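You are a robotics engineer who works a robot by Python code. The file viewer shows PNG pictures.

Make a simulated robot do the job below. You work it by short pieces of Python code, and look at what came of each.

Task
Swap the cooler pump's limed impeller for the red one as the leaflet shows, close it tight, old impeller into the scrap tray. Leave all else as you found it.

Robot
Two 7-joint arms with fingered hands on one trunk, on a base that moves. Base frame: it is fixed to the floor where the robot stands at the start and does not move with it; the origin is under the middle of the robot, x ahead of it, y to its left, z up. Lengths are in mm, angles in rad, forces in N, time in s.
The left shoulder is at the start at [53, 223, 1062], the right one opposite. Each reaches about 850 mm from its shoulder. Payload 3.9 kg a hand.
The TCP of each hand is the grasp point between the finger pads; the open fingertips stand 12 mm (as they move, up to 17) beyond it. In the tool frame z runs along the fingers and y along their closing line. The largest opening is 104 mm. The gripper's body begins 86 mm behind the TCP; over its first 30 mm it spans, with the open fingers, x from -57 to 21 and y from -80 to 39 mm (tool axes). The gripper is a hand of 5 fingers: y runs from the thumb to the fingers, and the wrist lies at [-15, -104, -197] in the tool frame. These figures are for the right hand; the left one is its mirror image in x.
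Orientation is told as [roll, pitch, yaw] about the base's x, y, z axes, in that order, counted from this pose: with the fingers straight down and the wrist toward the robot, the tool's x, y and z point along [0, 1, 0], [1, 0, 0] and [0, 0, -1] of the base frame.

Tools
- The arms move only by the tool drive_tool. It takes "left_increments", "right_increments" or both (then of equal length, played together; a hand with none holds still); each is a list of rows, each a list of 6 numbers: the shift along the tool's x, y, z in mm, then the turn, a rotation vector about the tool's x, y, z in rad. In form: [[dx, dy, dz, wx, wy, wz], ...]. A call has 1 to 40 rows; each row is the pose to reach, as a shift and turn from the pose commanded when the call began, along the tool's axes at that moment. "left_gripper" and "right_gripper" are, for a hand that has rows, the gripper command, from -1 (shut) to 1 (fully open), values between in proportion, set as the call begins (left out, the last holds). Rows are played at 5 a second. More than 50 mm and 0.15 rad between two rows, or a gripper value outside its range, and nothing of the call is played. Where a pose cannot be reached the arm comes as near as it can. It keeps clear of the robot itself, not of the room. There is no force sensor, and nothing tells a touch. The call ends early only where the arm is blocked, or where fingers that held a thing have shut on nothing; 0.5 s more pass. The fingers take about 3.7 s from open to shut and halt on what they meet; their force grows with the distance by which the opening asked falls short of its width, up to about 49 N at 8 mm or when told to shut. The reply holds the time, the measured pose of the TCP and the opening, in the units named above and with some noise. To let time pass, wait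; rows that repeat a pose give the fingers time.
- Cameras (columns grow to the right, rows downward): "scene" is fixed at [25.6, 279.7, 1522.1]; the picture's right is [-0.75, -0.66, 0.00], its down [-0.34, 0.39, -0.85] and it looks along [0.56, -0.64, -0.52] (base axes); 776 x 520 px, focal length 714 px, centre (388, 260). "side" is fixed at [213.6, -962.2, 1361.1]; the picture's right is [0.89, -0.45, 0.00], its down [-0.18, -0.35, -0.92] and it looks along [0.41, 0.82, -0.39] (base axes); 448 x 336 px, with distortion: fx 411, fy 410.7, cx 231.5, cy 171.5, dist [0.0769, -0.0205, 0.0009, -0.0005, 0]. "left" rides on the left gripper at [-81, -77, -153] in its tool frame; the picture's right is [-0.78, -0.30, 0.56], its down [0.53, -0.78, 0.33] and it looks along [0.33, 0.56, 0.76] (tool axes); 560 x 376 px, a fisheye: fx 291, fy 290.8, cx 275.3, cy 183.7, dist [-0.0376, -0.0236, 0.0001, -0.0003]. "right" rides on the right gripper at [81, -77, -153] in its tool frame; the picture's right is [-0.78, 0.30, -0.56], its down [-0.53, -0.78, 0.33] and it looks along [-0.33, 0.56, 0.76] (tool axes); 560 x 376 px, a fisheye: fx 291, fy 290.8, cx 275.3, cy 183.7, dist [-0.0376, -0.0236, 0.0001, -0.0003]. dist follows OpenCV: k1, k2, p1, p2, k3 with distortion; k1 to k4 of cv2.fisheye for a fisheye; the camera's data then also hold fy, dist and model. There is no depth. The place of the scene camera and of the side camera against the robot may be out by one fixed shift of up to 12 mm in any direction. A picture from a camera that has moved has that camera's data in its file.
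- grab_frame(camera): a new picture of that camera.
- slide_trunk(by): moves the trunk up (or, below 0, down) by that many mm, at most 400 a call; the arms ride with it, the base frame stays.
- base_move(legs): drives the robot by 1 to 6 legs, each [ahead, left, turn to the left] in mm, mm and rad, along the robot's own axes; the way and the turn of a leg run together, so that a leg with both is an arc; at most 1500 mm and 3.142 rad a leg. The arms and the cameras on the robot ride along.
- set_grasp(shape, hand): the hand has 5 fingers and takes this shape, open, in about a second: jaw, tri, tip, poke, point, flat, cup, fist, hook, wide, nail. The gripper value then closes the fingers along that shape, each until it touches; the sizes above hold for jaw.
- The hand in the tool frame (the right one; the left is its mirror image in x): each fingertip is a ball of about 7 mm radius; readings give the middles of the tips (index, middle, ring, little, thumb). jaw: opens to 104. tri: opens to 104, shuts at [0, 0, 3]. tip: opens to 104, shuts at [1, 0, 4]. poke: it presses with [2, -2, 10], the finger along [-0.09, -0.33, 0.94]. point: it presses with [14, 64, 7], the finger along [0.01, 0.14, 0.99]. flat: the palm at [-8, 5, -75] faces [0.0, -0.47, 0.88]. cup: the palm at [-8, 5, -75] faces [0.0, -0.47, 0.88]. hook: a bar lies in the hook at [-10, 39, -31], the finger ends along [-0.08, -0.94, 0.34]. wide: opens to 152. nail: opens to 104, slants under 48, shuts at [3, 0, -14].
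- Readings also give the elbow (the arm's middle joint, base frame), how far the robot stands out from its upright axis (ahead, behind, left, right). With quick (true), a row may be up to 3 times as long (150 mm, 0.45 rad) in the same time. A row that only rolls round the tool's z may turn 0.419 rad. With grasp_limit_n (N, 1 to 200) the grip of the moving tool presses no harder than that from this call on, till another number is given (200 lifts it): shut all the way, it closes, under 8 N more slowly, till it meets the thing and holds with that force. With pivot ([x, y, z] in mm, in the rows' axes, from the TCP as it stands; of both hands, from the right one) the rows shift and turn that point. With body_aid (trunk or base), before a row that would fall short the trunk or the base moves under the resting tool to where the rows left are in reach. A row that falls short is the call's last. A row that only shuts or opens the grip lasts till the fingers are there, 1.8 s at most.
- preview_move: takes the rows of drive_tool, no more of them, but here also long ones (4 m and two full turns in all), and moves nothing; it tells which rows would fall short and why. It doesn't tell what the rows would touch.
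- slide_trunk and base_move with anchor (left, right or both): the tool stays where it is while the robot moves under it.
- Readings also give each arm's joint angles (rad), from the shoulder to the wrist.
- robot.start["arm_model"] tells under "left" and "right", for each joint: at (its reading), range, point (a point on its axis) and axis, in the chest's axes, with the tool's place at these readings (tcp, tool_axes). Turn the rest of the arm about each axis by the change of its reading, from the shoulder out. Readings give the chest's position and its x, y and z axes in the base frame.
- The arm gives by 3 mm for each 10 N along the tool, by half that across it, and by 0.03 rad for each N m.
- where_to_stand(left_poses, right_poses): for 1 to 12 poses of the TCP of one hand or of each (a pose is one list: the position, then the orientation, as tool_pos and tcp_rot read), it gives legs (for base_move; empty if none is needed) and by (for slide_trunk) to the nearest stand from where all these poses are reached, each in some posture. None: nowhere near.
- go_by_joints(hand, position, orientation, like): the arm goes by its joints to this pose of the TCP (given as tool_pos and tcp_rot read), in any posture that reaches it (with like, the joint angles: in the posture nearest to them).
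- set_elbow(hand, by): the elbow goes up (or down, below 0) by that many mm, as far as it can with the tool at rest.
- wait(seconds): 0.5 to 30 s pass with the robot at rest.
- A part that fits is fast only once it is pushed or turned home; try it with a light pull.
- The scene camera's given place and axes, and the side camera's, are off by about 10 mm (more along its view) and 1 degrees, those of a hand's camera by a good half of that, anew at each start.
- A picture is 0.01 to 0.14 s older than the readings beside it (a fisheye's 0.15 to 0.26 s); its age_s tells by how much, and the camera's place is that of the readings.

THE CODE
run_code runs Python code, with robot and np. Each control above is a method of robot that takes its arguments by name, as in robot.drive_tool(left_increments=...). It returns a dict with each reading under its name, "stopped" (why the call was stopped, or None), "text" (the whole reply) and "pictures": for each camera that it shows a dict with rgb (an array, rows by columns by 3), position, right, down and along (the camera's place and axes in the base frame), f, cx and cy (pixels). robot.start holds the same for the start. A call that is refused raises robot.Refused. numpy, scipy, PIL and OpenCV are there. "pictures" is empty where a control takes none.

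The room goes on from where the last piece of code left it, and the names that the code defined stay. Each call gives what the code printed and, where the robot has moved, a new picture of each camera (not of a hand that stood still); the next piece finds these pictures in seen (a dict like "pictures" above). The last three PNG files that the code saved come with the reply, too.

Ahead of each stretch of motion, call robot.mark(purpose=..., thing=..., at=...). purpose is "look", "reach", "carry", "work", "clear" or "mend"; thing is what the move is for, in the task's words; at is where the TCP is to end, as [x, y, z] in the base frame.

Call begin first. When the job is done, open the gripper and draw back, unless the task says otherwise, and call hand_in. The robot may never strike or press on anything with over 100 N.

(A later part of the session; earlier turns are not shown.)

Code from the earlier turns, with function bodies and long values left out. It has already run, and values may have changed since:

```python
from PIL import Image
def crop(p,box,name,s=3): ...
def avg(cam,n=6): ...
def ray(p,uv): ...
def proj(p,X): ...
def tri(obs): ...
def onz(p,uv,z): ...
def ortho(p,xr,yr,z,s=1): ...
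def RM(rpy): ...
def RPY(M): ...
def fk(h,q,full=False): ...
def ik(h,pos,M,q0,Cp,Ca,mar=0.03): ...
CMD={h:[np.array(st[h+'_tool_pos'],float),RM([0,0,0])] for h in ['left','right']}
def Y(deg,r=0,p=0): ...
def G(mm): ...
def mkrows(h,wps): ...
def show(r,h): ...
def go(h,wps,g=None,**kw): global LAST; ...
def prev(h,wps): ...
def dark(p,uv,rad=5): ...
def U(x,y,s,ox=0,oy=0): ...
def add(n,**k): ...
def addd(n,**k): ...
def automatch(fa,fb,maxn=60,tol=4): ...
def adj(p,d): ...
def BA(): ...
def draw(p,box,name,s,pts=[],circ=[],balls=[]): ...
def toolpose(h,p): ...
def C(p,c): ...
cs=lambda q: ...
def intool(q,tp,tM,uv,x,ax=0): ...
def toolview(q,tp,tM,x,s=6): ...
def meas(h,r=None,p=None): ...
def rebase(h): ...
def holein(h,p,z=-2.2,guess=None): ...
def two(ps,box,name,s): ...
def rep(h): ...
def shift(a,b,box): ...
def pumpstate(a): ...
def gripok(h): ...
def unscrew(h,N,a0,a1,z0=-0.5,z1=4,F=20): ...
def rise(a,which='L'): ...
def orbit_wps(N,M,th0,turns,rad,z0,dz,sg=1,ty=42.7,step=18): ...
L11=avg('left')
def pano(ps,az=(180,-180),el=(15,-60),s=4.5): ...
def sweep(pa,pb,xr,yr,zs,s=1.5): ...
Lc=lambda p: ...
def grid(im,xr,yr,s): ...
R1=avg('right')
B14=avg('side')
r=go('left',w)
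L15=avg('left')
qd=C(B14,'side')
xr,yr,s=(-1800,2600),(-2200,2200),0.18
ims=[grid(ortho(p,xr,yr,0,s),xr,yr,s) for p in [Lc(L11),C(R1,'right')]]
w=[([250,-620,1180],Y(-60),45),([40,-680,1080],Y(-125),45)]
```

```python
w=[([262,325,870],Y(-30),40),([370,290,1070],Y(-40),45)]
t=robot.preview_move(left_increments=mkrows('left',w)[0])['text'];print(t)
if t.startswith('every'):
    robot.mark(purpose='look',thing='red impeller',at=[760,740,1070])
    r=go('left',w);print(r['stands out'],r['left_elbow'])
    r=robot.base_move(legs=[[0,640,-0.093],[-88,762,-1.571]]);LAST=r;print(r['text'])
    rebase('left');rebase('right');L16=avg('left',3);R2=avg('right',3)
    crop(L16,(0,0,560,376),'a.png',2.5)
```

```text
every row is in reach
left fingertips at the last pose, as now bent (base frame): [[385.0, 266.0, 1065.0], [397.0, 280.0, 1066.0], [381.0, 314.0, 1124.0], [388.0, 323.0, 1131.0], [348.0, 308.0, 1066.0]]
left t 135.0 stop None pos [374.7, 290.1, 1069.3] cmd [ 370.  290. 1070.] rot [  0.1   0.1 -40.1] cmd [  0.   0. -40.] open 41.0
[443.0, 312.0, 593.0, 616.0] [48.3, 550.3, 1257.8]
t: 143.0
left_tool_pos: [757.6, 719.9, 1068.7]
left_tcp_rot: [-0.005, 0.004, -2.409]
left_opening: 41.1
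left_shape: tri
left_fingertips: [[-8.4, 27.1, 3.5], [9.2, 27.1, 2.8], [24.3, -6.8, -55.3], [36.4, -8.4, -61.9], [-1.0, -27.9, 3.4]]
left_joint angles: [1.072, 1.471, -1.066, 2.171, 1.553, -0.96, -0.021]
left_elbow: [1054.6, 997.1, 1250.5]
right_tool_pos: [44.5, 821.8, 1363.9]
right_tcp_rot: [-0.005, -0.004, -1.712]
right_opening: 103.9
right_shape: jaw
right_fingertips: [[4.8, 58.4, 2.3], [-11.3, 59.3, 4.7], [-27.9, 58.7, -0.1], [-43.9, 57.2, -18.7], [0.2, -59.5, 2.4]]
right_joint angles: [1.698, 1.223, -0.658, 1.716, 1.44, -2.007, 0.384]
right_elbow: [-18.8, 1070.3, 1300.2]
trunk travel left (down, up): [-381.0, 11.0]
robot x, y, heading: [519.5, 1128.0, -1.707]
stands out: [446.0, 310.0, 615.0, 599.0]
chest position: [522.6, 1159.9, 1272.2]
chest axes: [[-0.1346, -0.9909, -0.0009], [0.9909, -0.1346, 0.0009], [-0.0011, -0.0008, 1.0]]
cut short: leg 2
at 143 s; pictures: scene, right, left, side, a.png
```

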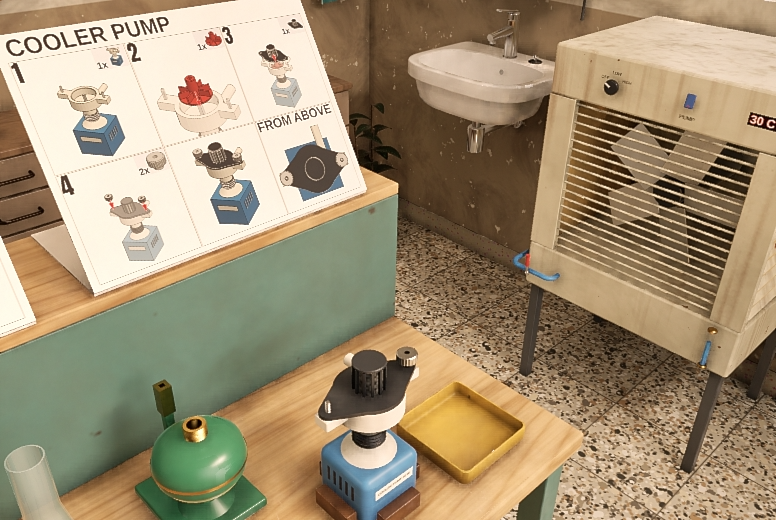

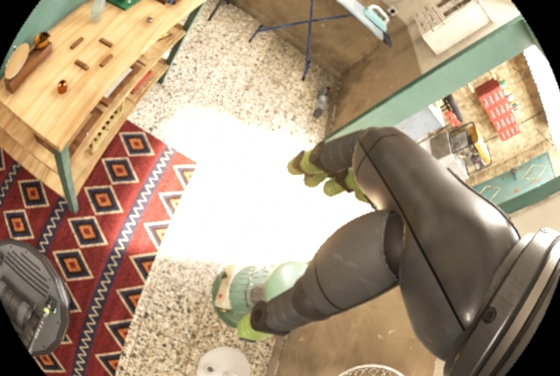

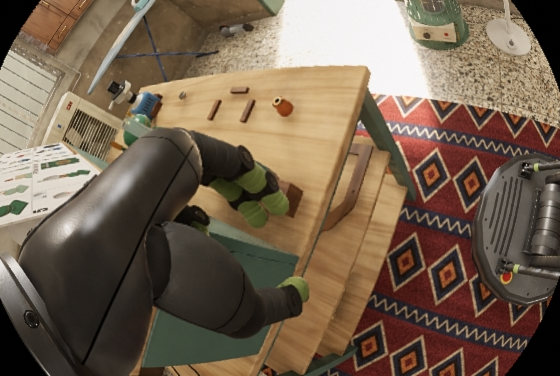

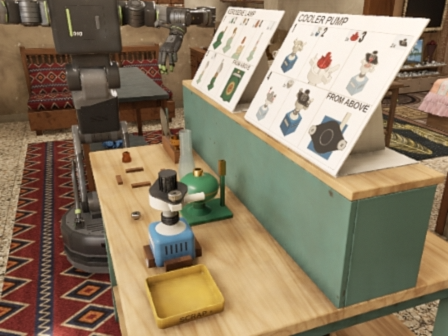

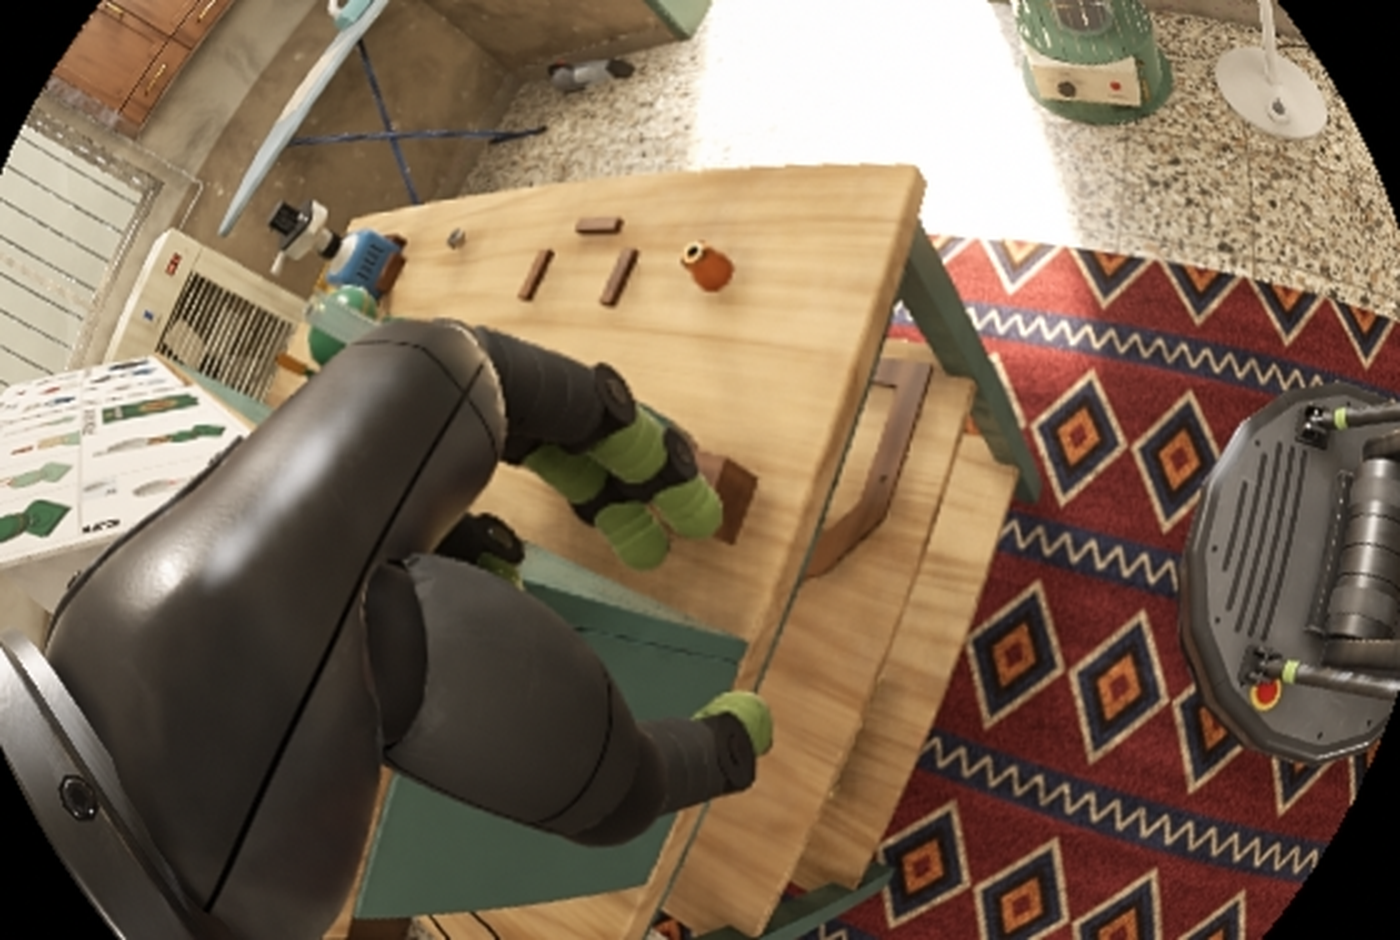

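```python
print(r['stopped'])
robot.mark(purpose='look',thing='red impeller',at=[1280,690,1070])
r=robot.base_move(legs=[[-30,500,0.043]]);LAST=r;print(r['stopped'],r['text'][-420:])
rebase('left');rebase('right');L17=avg('left',3);R3=avg('right',3)
crop(L17,(0,0,560,376),'a.png',2.8);crop(R3,(0,0,560,376),'b.png',2.5)
```

```text
None
None .1], [-43.9, 57.2, -18.7], [0.2, -59.5, 2.4]]
right_joint angles: [1.698, 1.223, -0.656, 1.716, 1.44, -2.007, 0.384]
right_elbow: [486.0, 1013.8, 1298.3]
trunk travel left (down, up): [-381.0, 11.0]
robot x, y, heading: [1019.2, 1109.3, -1.648]
stands out: [445.0, 310.0, 614.0, 600.0]
chest position: [1020.9, 1139.0, 1271.7]
chest axes: [[-0.0742, -0.9972, -0.0009], [0.9972, -0.0742, 0.0016], [-0.0017, -0.0007, 1.0]]
at 146 s; pictures: scene, right, left, side, a.png, b.png
```

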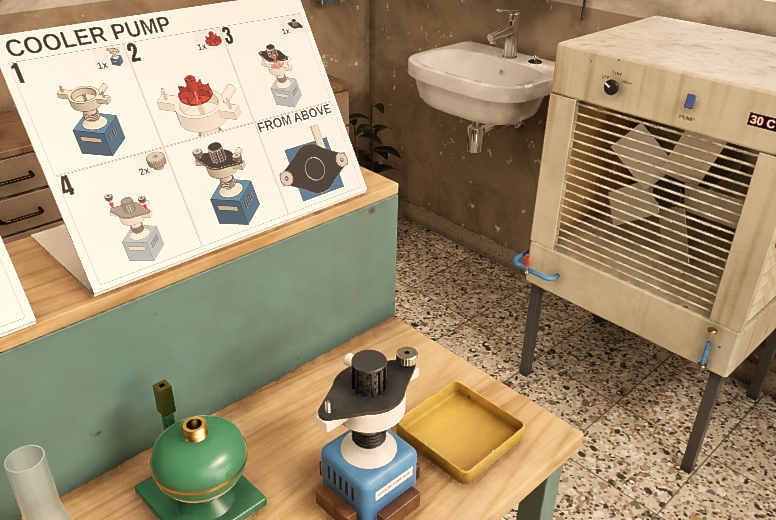

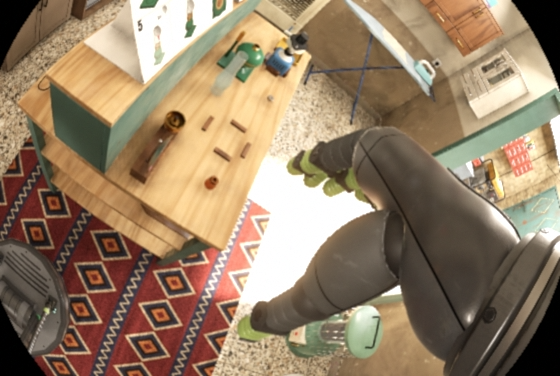

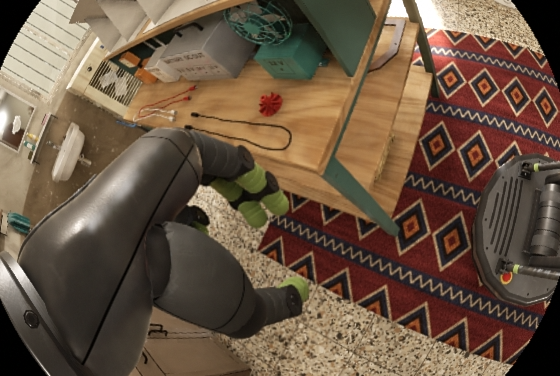

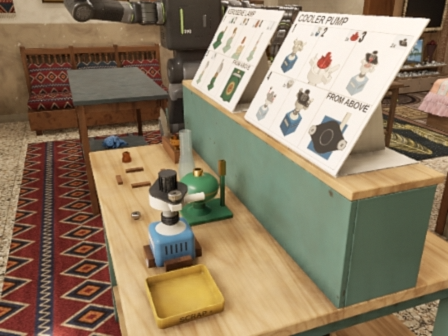

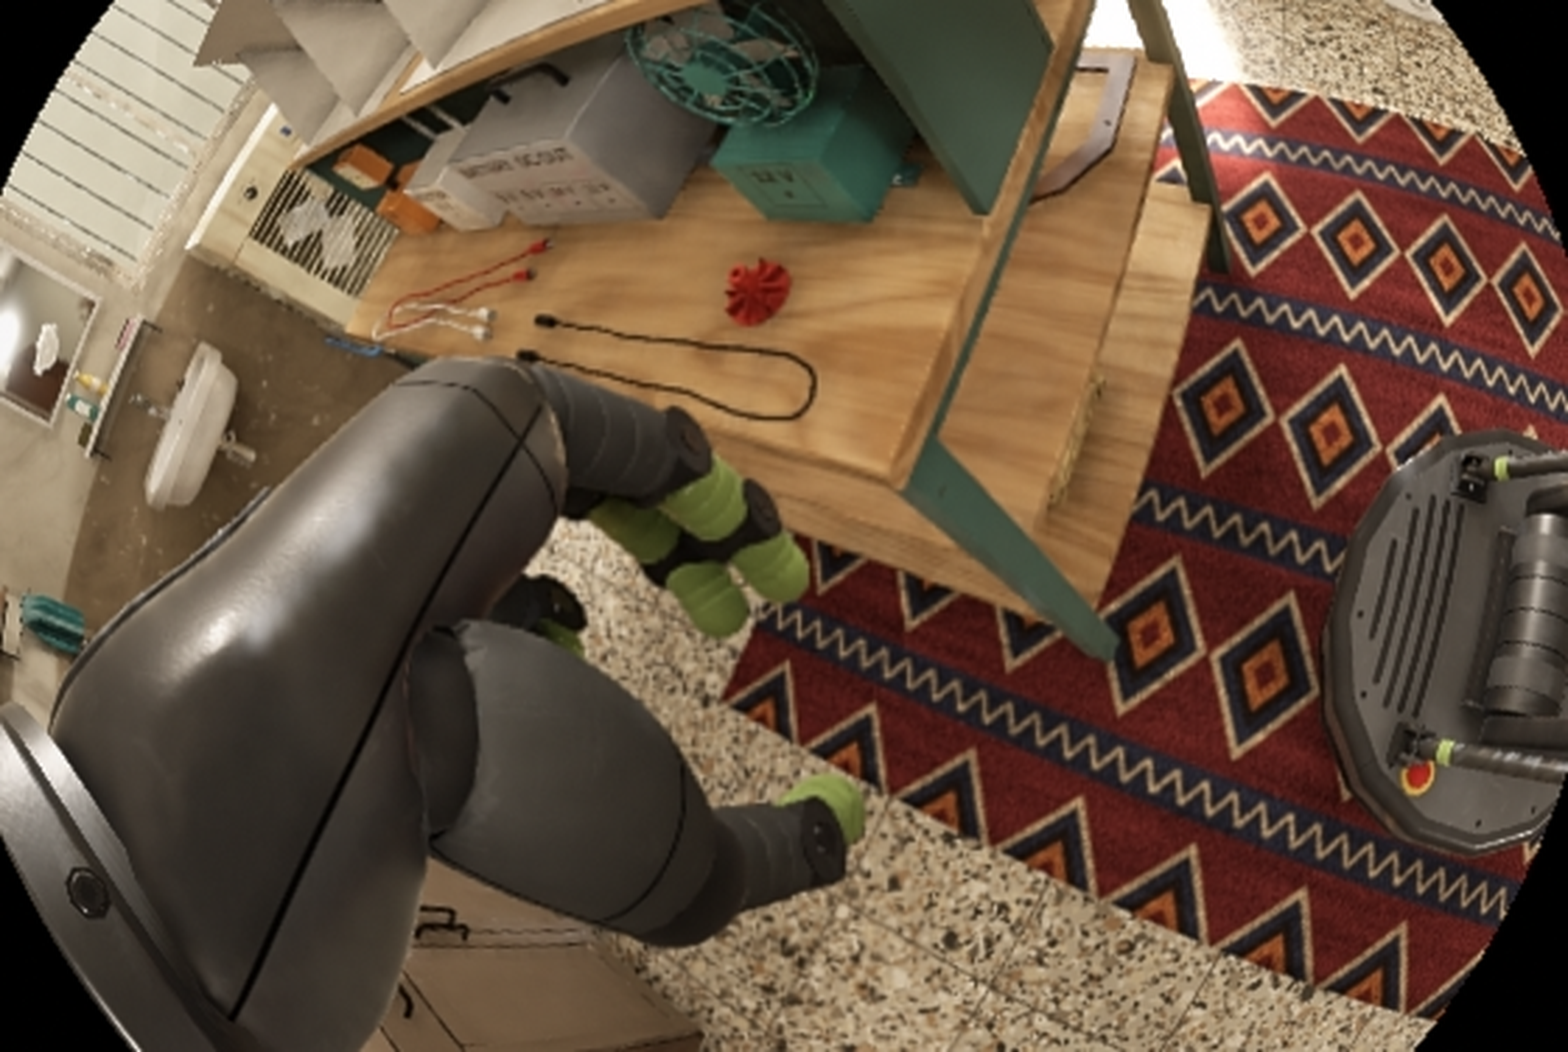

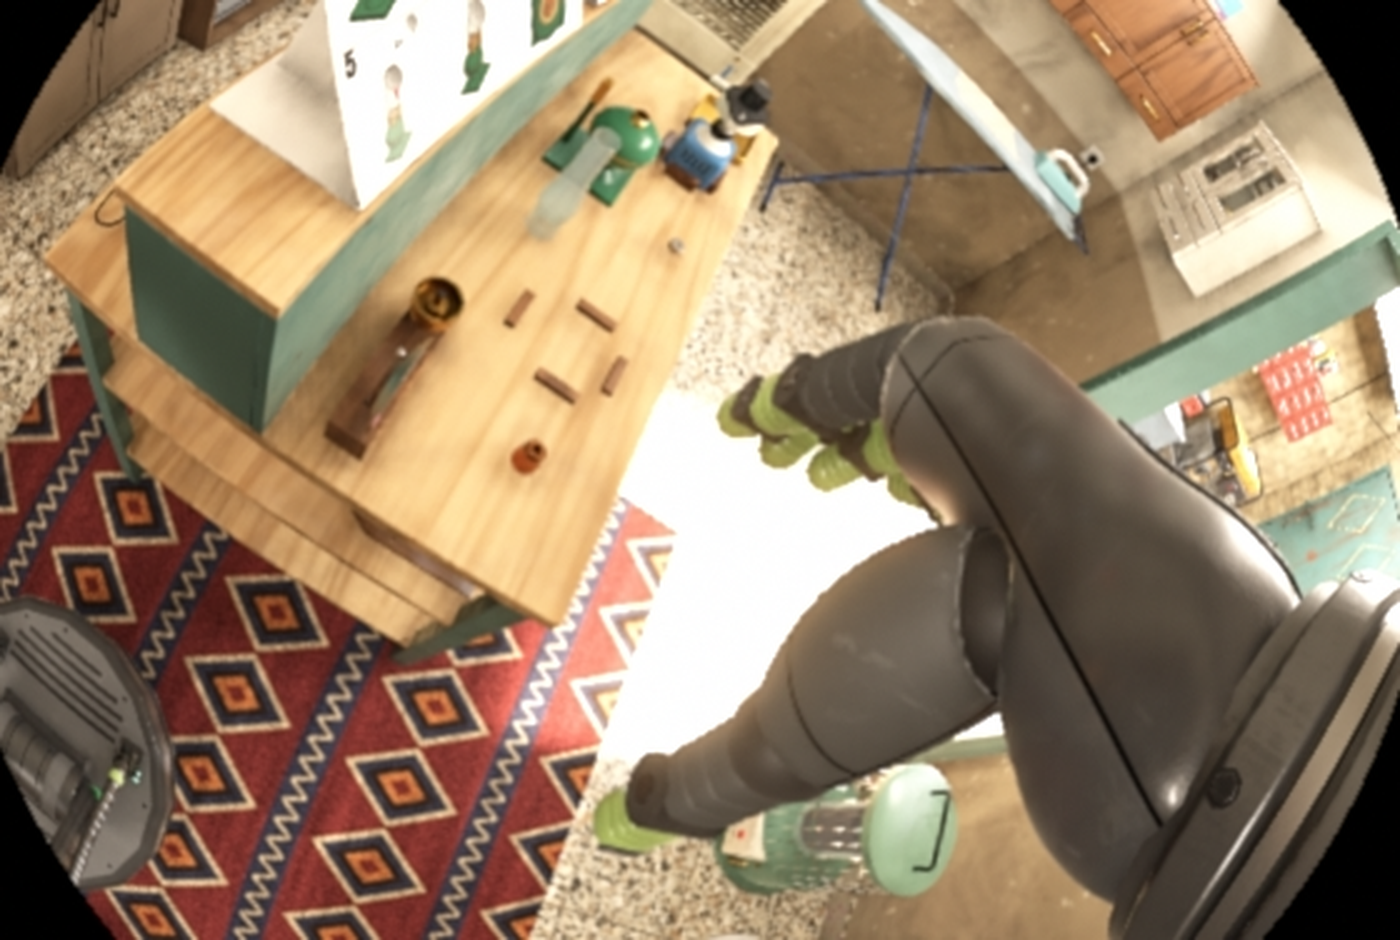

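```python
q=Lc(L17)
L17=avg('left',8)
print('imp',onz(q,U(760,293,2.8),805),'cable',onz(q,U(790,355,2.8),802),'riser back',onz(q,U(985,213,2.8),800),'corner',onz(q,U(890,473,2.8),800))
print('fanbox',onz(q,U(868,222,2.8),800),onz(q,U(770,218,2.8),800),'bat',onz(q,U(660,218,2.8),800))
qr3=C(R3,'right');print('riser top',onz(qr3,U(115,184,2.5),1042),onz(qr3,U(280,305,2.5),1042),onz(q,U(640,0,2.8),1042),onz(q,U(295,155,2.8),1042),'corner',onz(qr3,U(46,258,2.5),800))
for z in (900,950,1000): print(z,onz(q,U(708,75,2.8),z))
crop(L17,(200,0,340,150),'a.png',8)
print(r['left_tool_pos'],r['left_tcp_rot'])
```

```text
imp [1025.4  393.2  805. ] cable [1076.   442.9  802. ] riser back [950.4 562.4 800. ] corner [1149.8  552.9  800. ]
fanbox [956.9 466.  800. ] [947.1 364.4 800. ] bat [933.9 219.  800. ]
riser top [ 973.9  559.5 1042. ] [ 772.1  575.  1042. ] [ 944.4  435.7 1042. ] [ 832.4 -543.1 1042. ] corner [1150.9  547.2  800. ]
900 [858.2 329.3 900. ]
950 [924.9 407.2 950. ]
1000 [ 991.7  485.1 1000. ]
[1282.4, 713.6, 1068.9] [-0.004, 0.004, -2.35]
at 146 s; pictures: a.png
```

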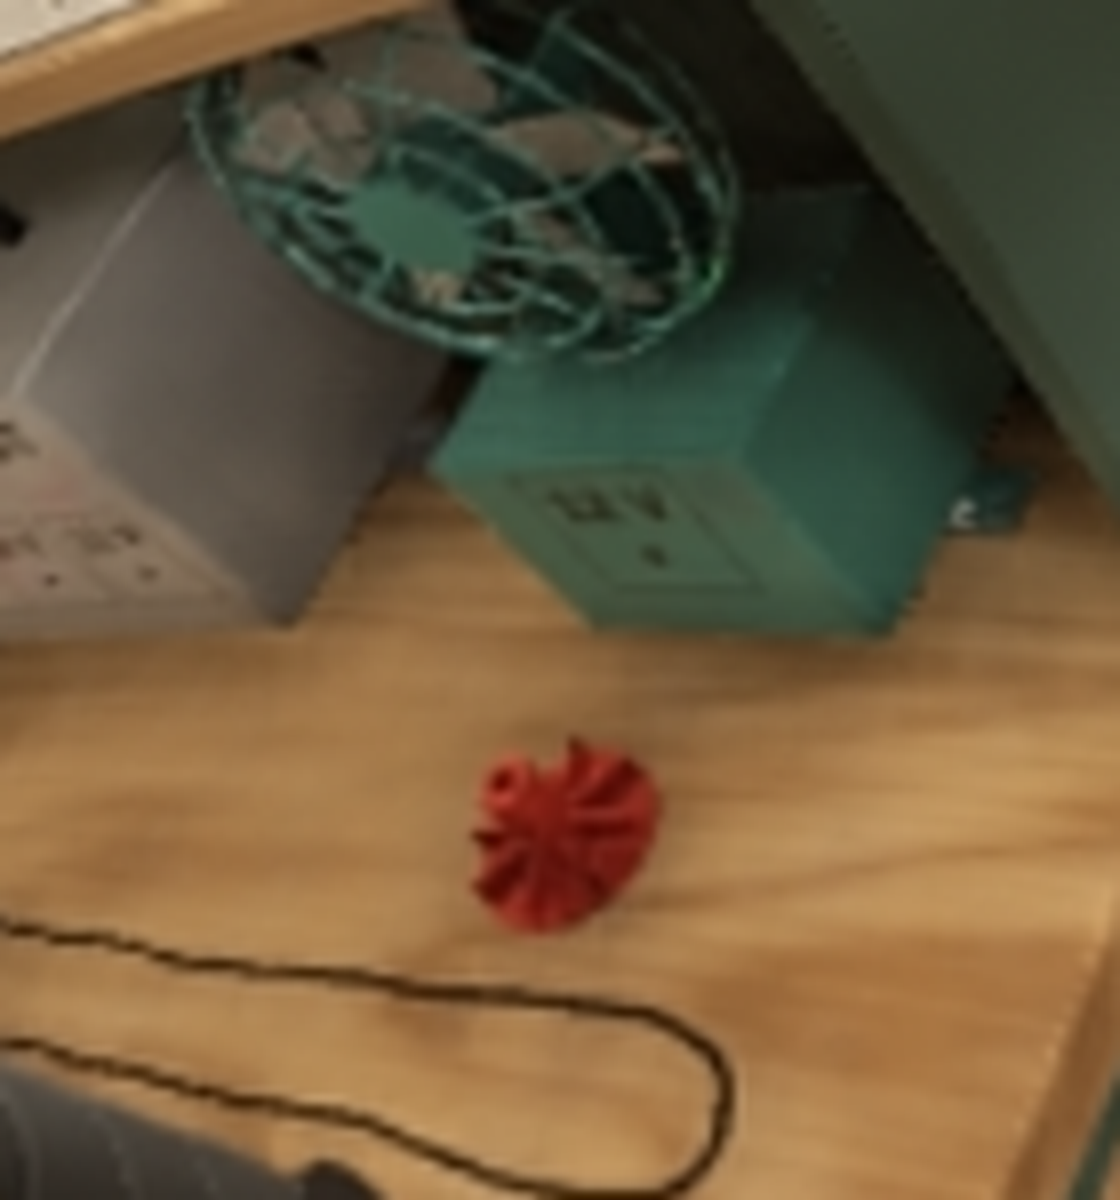

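```python
robot.mark(purpose='reach',thing='red impeller',at=[1025,393,832])
r=robot.base_move(legs=[[150,0,0]]);LAST=r;print(r['stopped'],r['robot x, y, heading'],r['text'][-40:]);rebase('left');rebase('right')
w=[([1100,450,950],Y(-138),40),([1098,448,948],Y(-138))];w2=[([1032,396,882],Y(-140),30),([1032,396,881],Y(-140))]
t=robot.preview_move(left_increments=mkrows('left',w+w2+[([1025,393,830],None)])[0])['text'];print(t)
if t.startswith('every'):
    go('left',w,g=G(36));L18=avg('left');crop(L18,(100,0,500,376),'a.png',3)
```

```text
None [1007.5, 955.5, -1.645] .0757, 0.0002], [-0.0002, -0.0008, 1.0]]
every row is in reach
left fingertips at the last pose, as now bent (base frame): [[997.0, 383.0, 827.0], [1009.0, 369.0, 828.0], [1045.0, 379.0, 886.0], [1053.0, 371.0, 893.0], [1044.0, 412.0, 828.0]]
left t 151.1 stop None pos [1095.2, 449.9, 950.1] cmd [1098.  448.  948.] rot [ 2.00e-01  1.00e-01 -1.38e+02] cmd [   0.    0. -138.] open 37.5
at 151 s; pictures: scene, right, left, side, a.png
```

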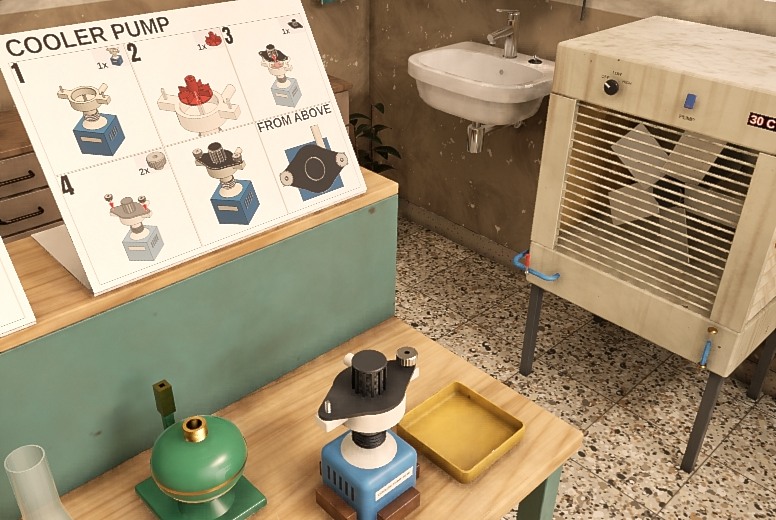

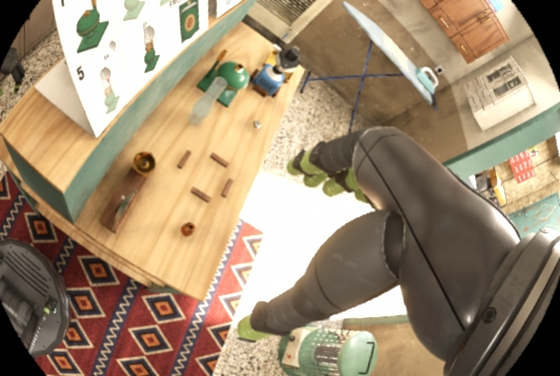

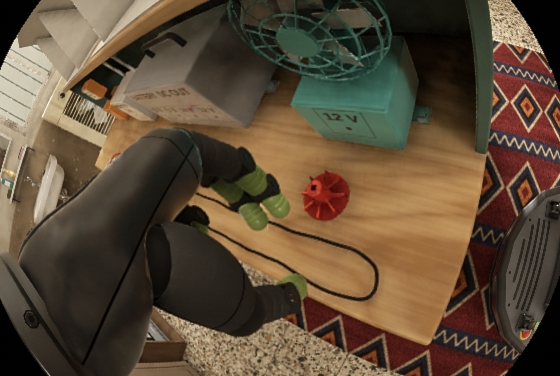

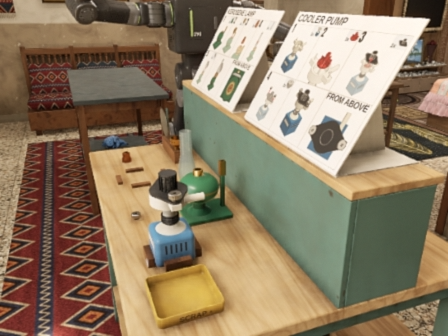

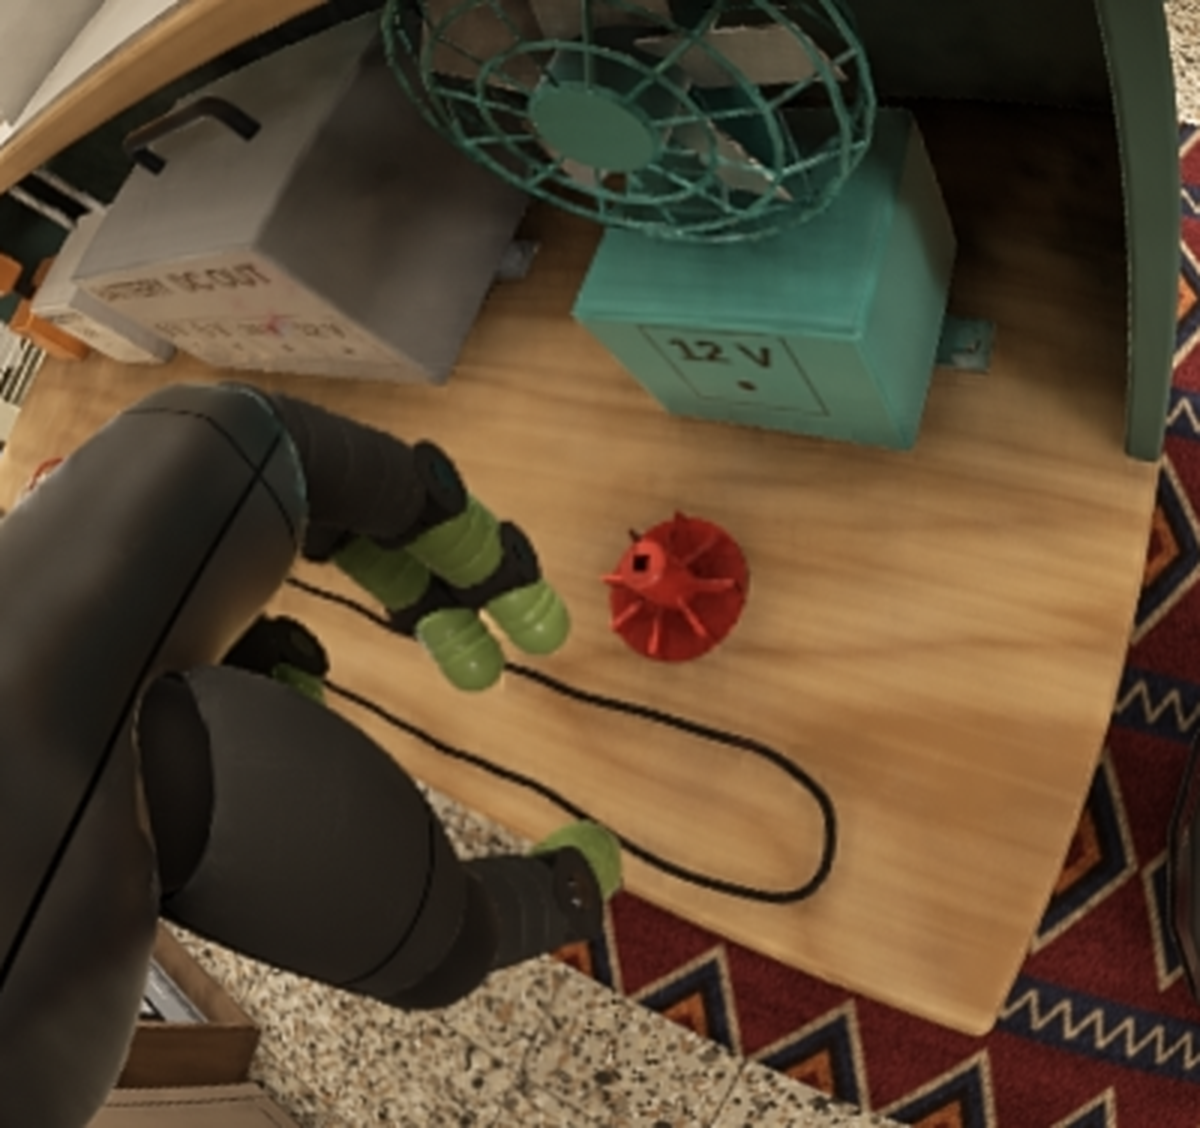

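```python
u17=U(505,785,8,200,0);u18=dark(L18,U(641,563,3,100,0),4)
X,e=tri([(Lc(L17),u17),(Lc(L18),u18)]);print(X,e,onz(Lc(L18),U(680,588,3,100,0),802))
print('fan hub',tri([(Lc(L17),U(708,75,2.8)),(Lc(L18),U(592,127,3,100,0))]))
rebase('left')
go('left',[([X[0]+6,X[1]+4,872],Y(-140),30),([X[0]+5,X[1]+3,870],Y(-140),1.5)]);L19=avg('left',8)
crop(L19,(220,160,380,320),'a.png',7);print(proj(Lc(L19),X))
```

```text
[1026.5  391.7  833.5] [0.3, 0.3] [1026.2  392.5  802. ]
fan hub (array([932.5, 413.7, 953.4]), [2.0, 2.0])
left t 152.5 stop None pos [1031.6, 393.5, 868.2] cmd [1031.5  394.7  870. ] rot [-2.000e-01  1.000e-01 -1.396e+02] cmd [   0.    0. -140.] open 37.5
[306.43318135 246.18504406]
at 153 s; pictures: scene, left, side, a.png
```

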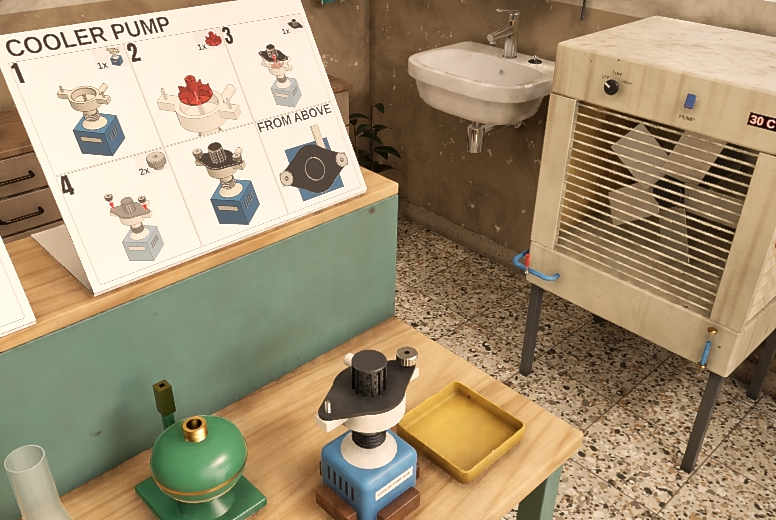

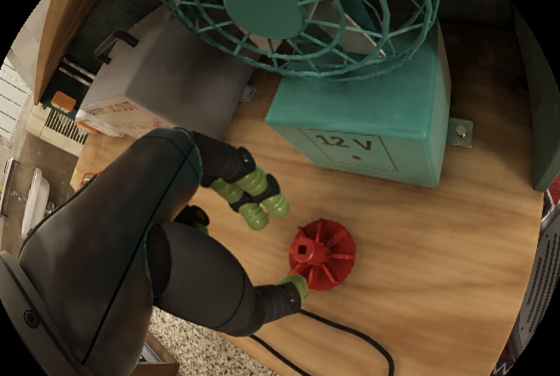

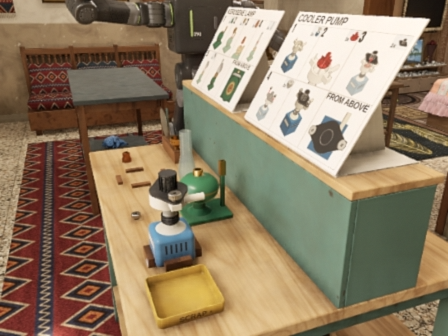

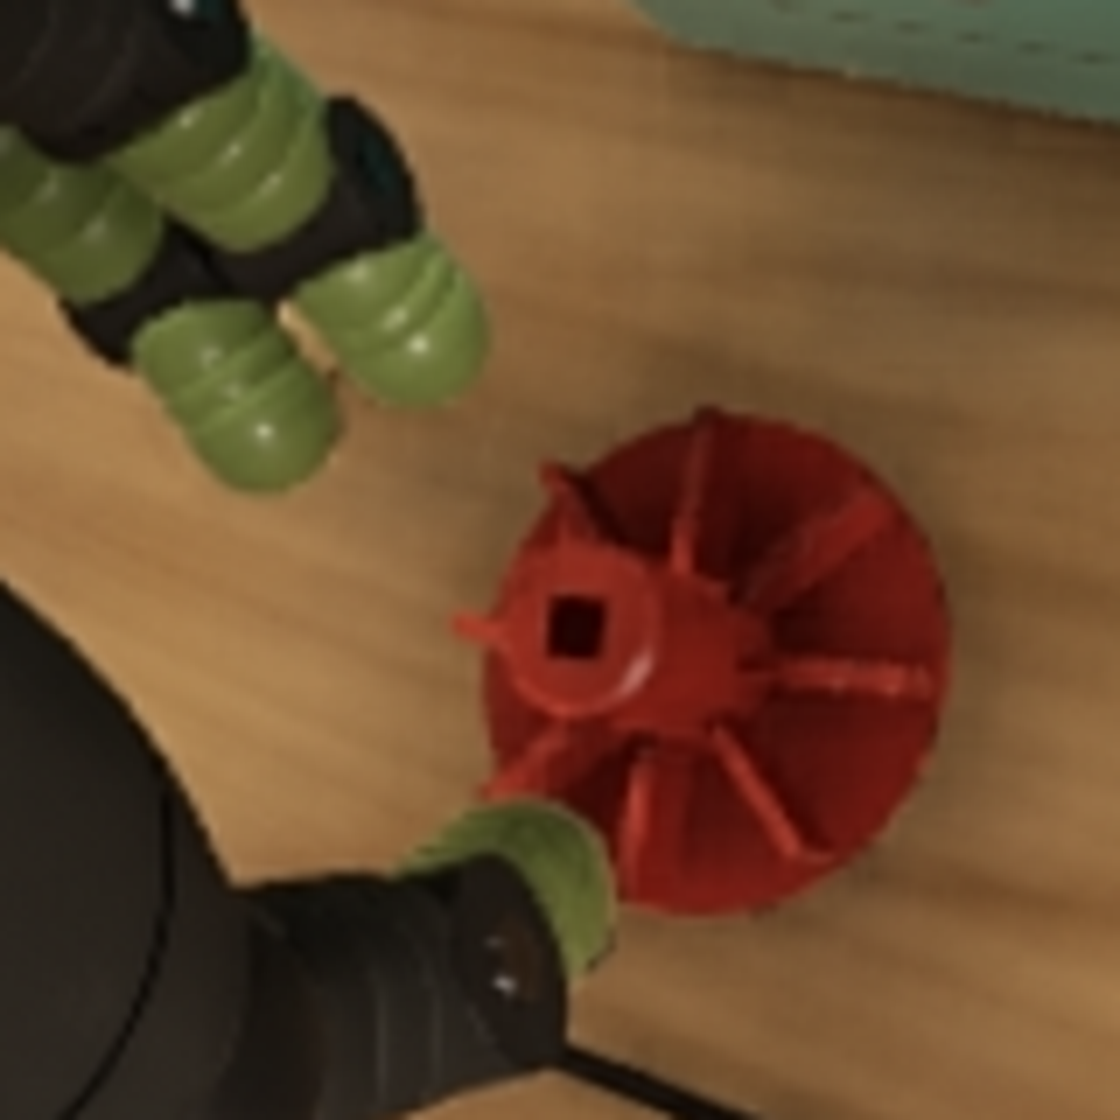

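```python
def circfit(q,uvs,z):
    Pn=np.array([onz(q,u,z)[:2] for u in uvs]);A=np.c_[2*Pn,np.ones(len(Pn))];s=np.linalg.lstsq(A,(Pn**2).sum(1),rcond=None)[0]
    return s[:2].round(1),round(float(np.sqrt(s[2]+s[0]**2+s[1]**2)),1)
def zalong(q,uv,xy):
    o,d=ray(q,uv);t=(np.array(xy)-o[:2])@d[:2]/(d[:2]@d[:2]);return (o+d*t).round(1)
q=Lc(L19);V=lambda x,y:U(x,y,7,220,160)
rim=[V(*a) for a in [(740,415),(830,450),(910,530),(950,630),(935,730),(880,825),(790,895),(700,915),(483,680),(520,560),(620,447)]]
cc,rr=circfit(q,rim,802);print(cc,rr)
u19=dark(L19,V(577,627),7);print(zalong(q,u19,cc),tri([(Lc(L18),u18),(q,u19)]))
print('hub',circfit(q,[V(*a) for a in [(590,542),(645,570),(662,630),(635,690),(570,717),(515,685),(499,630),(530,565)]],838))
print('vane tip',[ (z,round(float(np.linalg.norm(onz(q,V(457,623),z)[:2]-cc)),1),round(float(np.linalg.norm(onz(q,V(795,852),z)[:2]-cc)),1)) for z in (810,814,818,822)])
def vaneang(q,uvs,c,z): return [round(float(np.degrees(np.arctan2(*(onz(q,u,z)[:2]-c)[::-1]))),1) for u in uvs]
print(vaneang(q,[V(457,623),V(548,468),V(705,412),V(865,490),V(795,852),V(487,792)],cc,815))
Image.fromarray(ortho(q,(cc[0]-20,cc[0]+20),(cc[1]-20,cc[1]+20),838,20)).save('a.png')
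print(meas('left')[0])
```

```text
[1029.5  388.1] 28.9
[1029.3  388.1  832.4] (array([1029.3,  396.3,  843.9]), [1.3, 1.3])
hub (array([1029.4,  391.7]), 8.9)
vane tip [(810, 28.8, 26.7), (814, 26.2, 27.8), (818, 23.6, 28.9), (822, 20.9, 30.2)]
[-84.4, -132.0, -177.0, 137.9, 53.3, -37.5]
[1031.67535005  392.83709252  867.9905703 ]
at 153 s; pictures: a.png
```

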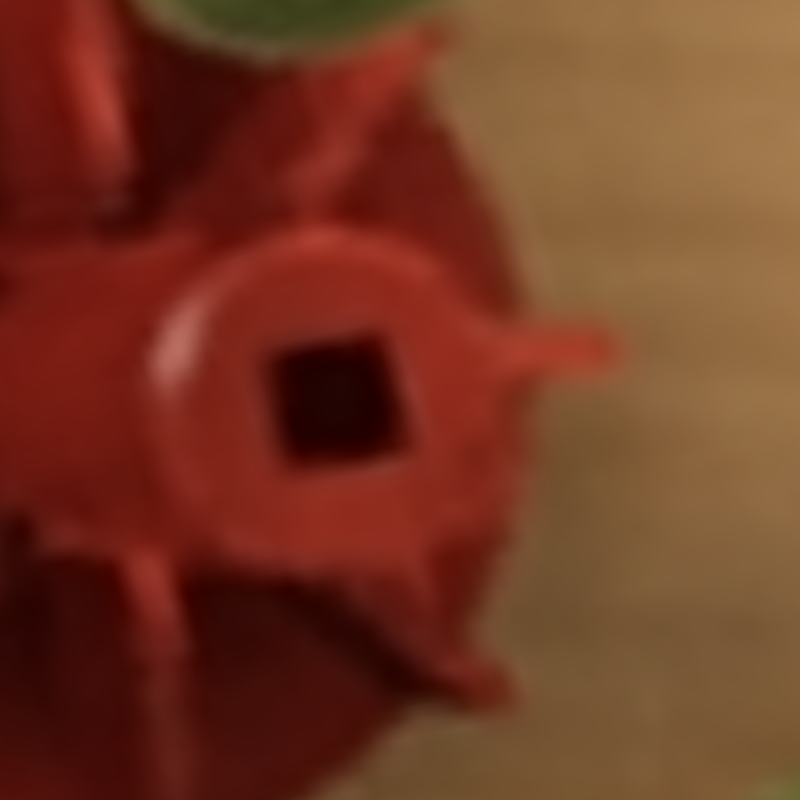

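```python
rebase('left')
go('left',[([1028.5,390,845],Y(-140),13),([1028.5,390,831],None,7),([1028.5,390,830],None,0.5)]);L20=avg('left',6);print(meas('left')[0],holein('left',L20,-3))
crop(L20,(220,160,380,320),'a.png',7)
```

```text
left t 154.1 stop None pos [1029.5, 390.3, 833.1] cmd [1028.5  390.   830. ] rot [ 3.000e-01 -1.000e-01 -1.403e+02] cmd [   0.    0. -140.] open 37.5
[1029.77254667  390.40387107  832.21756388] (array([276.6, 243.2]), array([-1.5,  0.7, -3. ]))
at 154 s; pictures: scene, left, side, a.png
```

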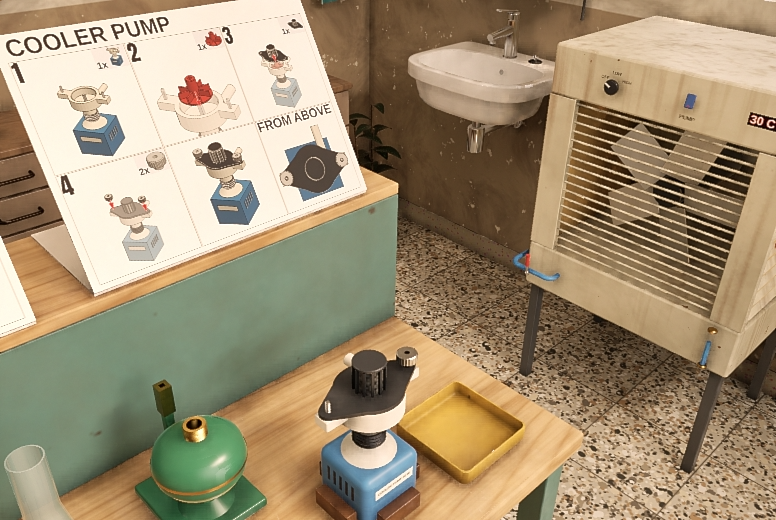

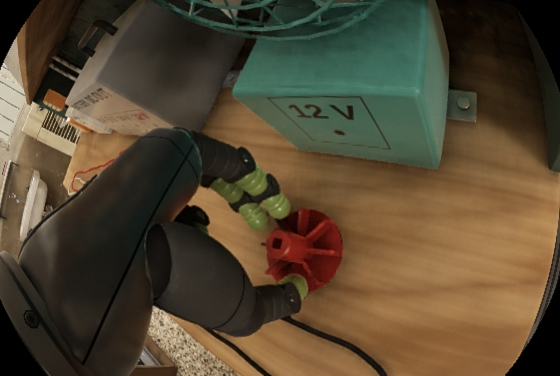

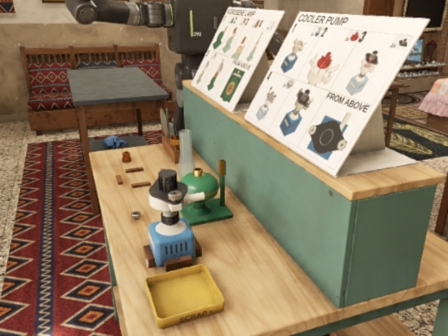

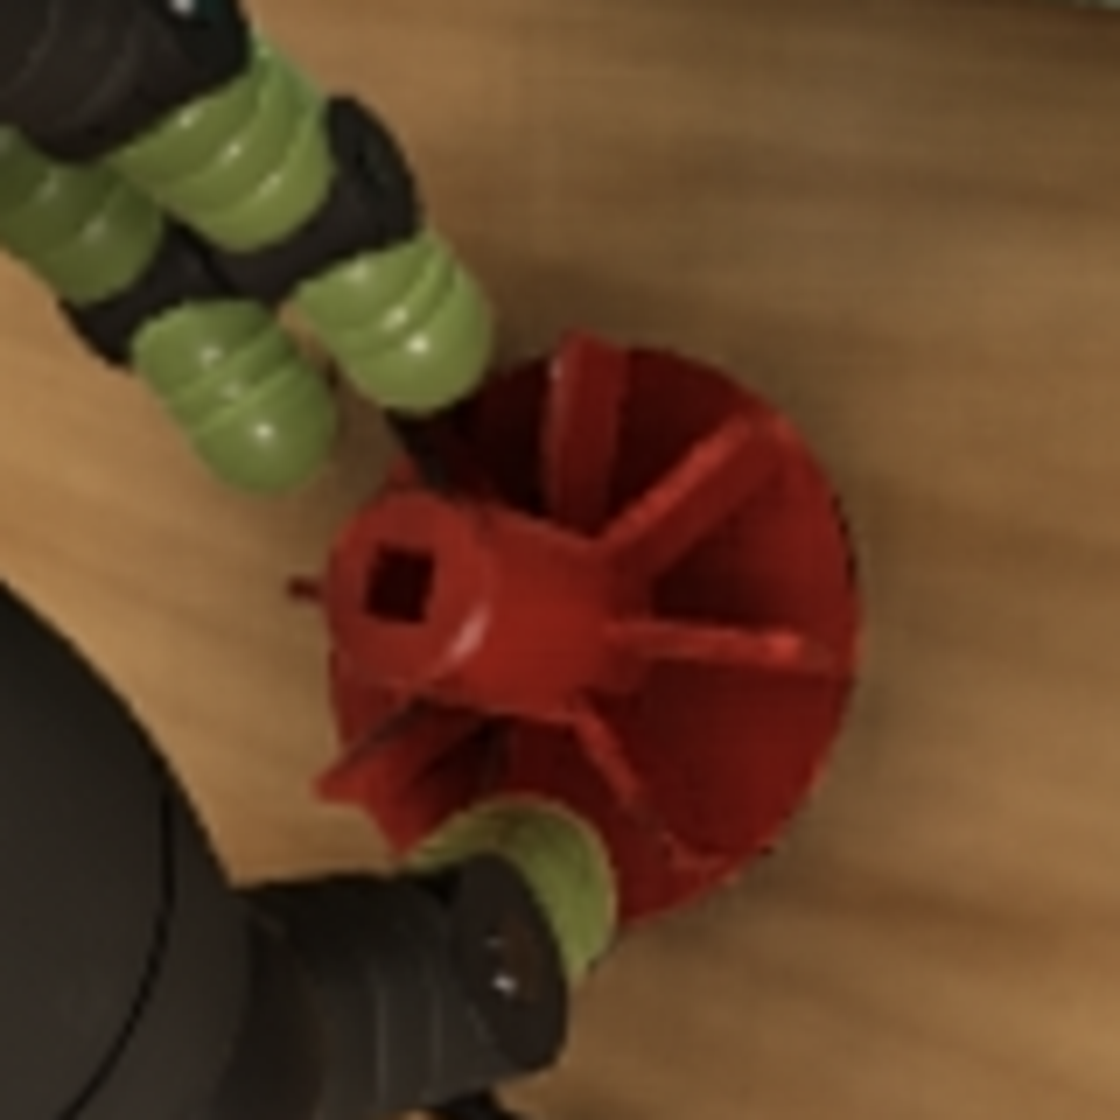

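```python
q=Lc(L20)
rim=[V(*a) for a in [(660,352),(750,395),(825,490),(860,600),(845,720),(795,825),(720,890),(640,918),(330,650),(345,730),(520,358)]]
cc,rr=circfit(q,rim,802);top=zalong(q,holein('left',L20,-3)[0],cc);print(cc,rr,top)
m=meas('left')[0];tgt=np.array([cc[0],cc[1],top[2]-4])-Y(-140)[:,1]*1.0;print(tgt,tgt-m)
dl=np.clip(tgt-m,-3.5,3.5)
go('left',[(CMD['left'][0]+dl,None,1.2)],g=G(26));print(meas('left')[0])
go('left',[(CMD['left'][0],None)],g=-1,grasp_limit_n=15);L21=rep('left');IMP_GRASP=meas('left')[0]
robot.mark(purpose='carry',thing='red impeller to the pump',at=[420,110,830])
go('left',[(CMD['left'][0]+[3,2,24],None,8)]);L22=rep('left')
two([L21,L22],(220,160,380,320),'a.png',5)
```

```text
[1028.4  390.2] 29.3 [1028.5  390.2  832.9]
[1029.16604444  390.84278761  828.9       ] [-0.60650223  0.43891654 -3.31756388]
left t 155.2 stop None pos [1029.8, 390.8, 827.5] cmd [1027.9  390.4  826.7] rot [ 3.000e-01 -1.000e-01 -1.403e+02] cmd [   0.    0. -140.] open 25.0
[1029.26303648  391.11642643  827.02099989]
left t 156.8 stop None pos [1029.7, 390.9, 827.5] cmd [1027.9  390.4  826.7] rot [ 3.000e-01 -1.000e-01 -1.403e+02] cmd [   0.    0. -140.] open 9.3
   tips [[-8.5, 9.0, 3.5], [8.9, 11.5, 3.9], [0.5, -13.4, 1.6]] [1029.2  391.2  827. ] (array([269.5, 246.2]), array([ 4.2,  1.8, -2.2]))
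left t 158.0 stop None pos [1029.7, 391.4, 852.3] cmd [1030.9  392.4  850.7] rot [   0.3   -0.2 -140.3] cmd [   0.    0. -140.] open 9.3
   tips [[-8.5, 9.0, 3.5], [8.9, 11.5, 3.9], [-0.5, -13.2, 3.0]] [1030.1  391.3  851.6] (array([269.2, 246.3]), array([ 4.4,  1.8, -2.2]))
at 158 s; pictures: scene, left, side, a.png
```

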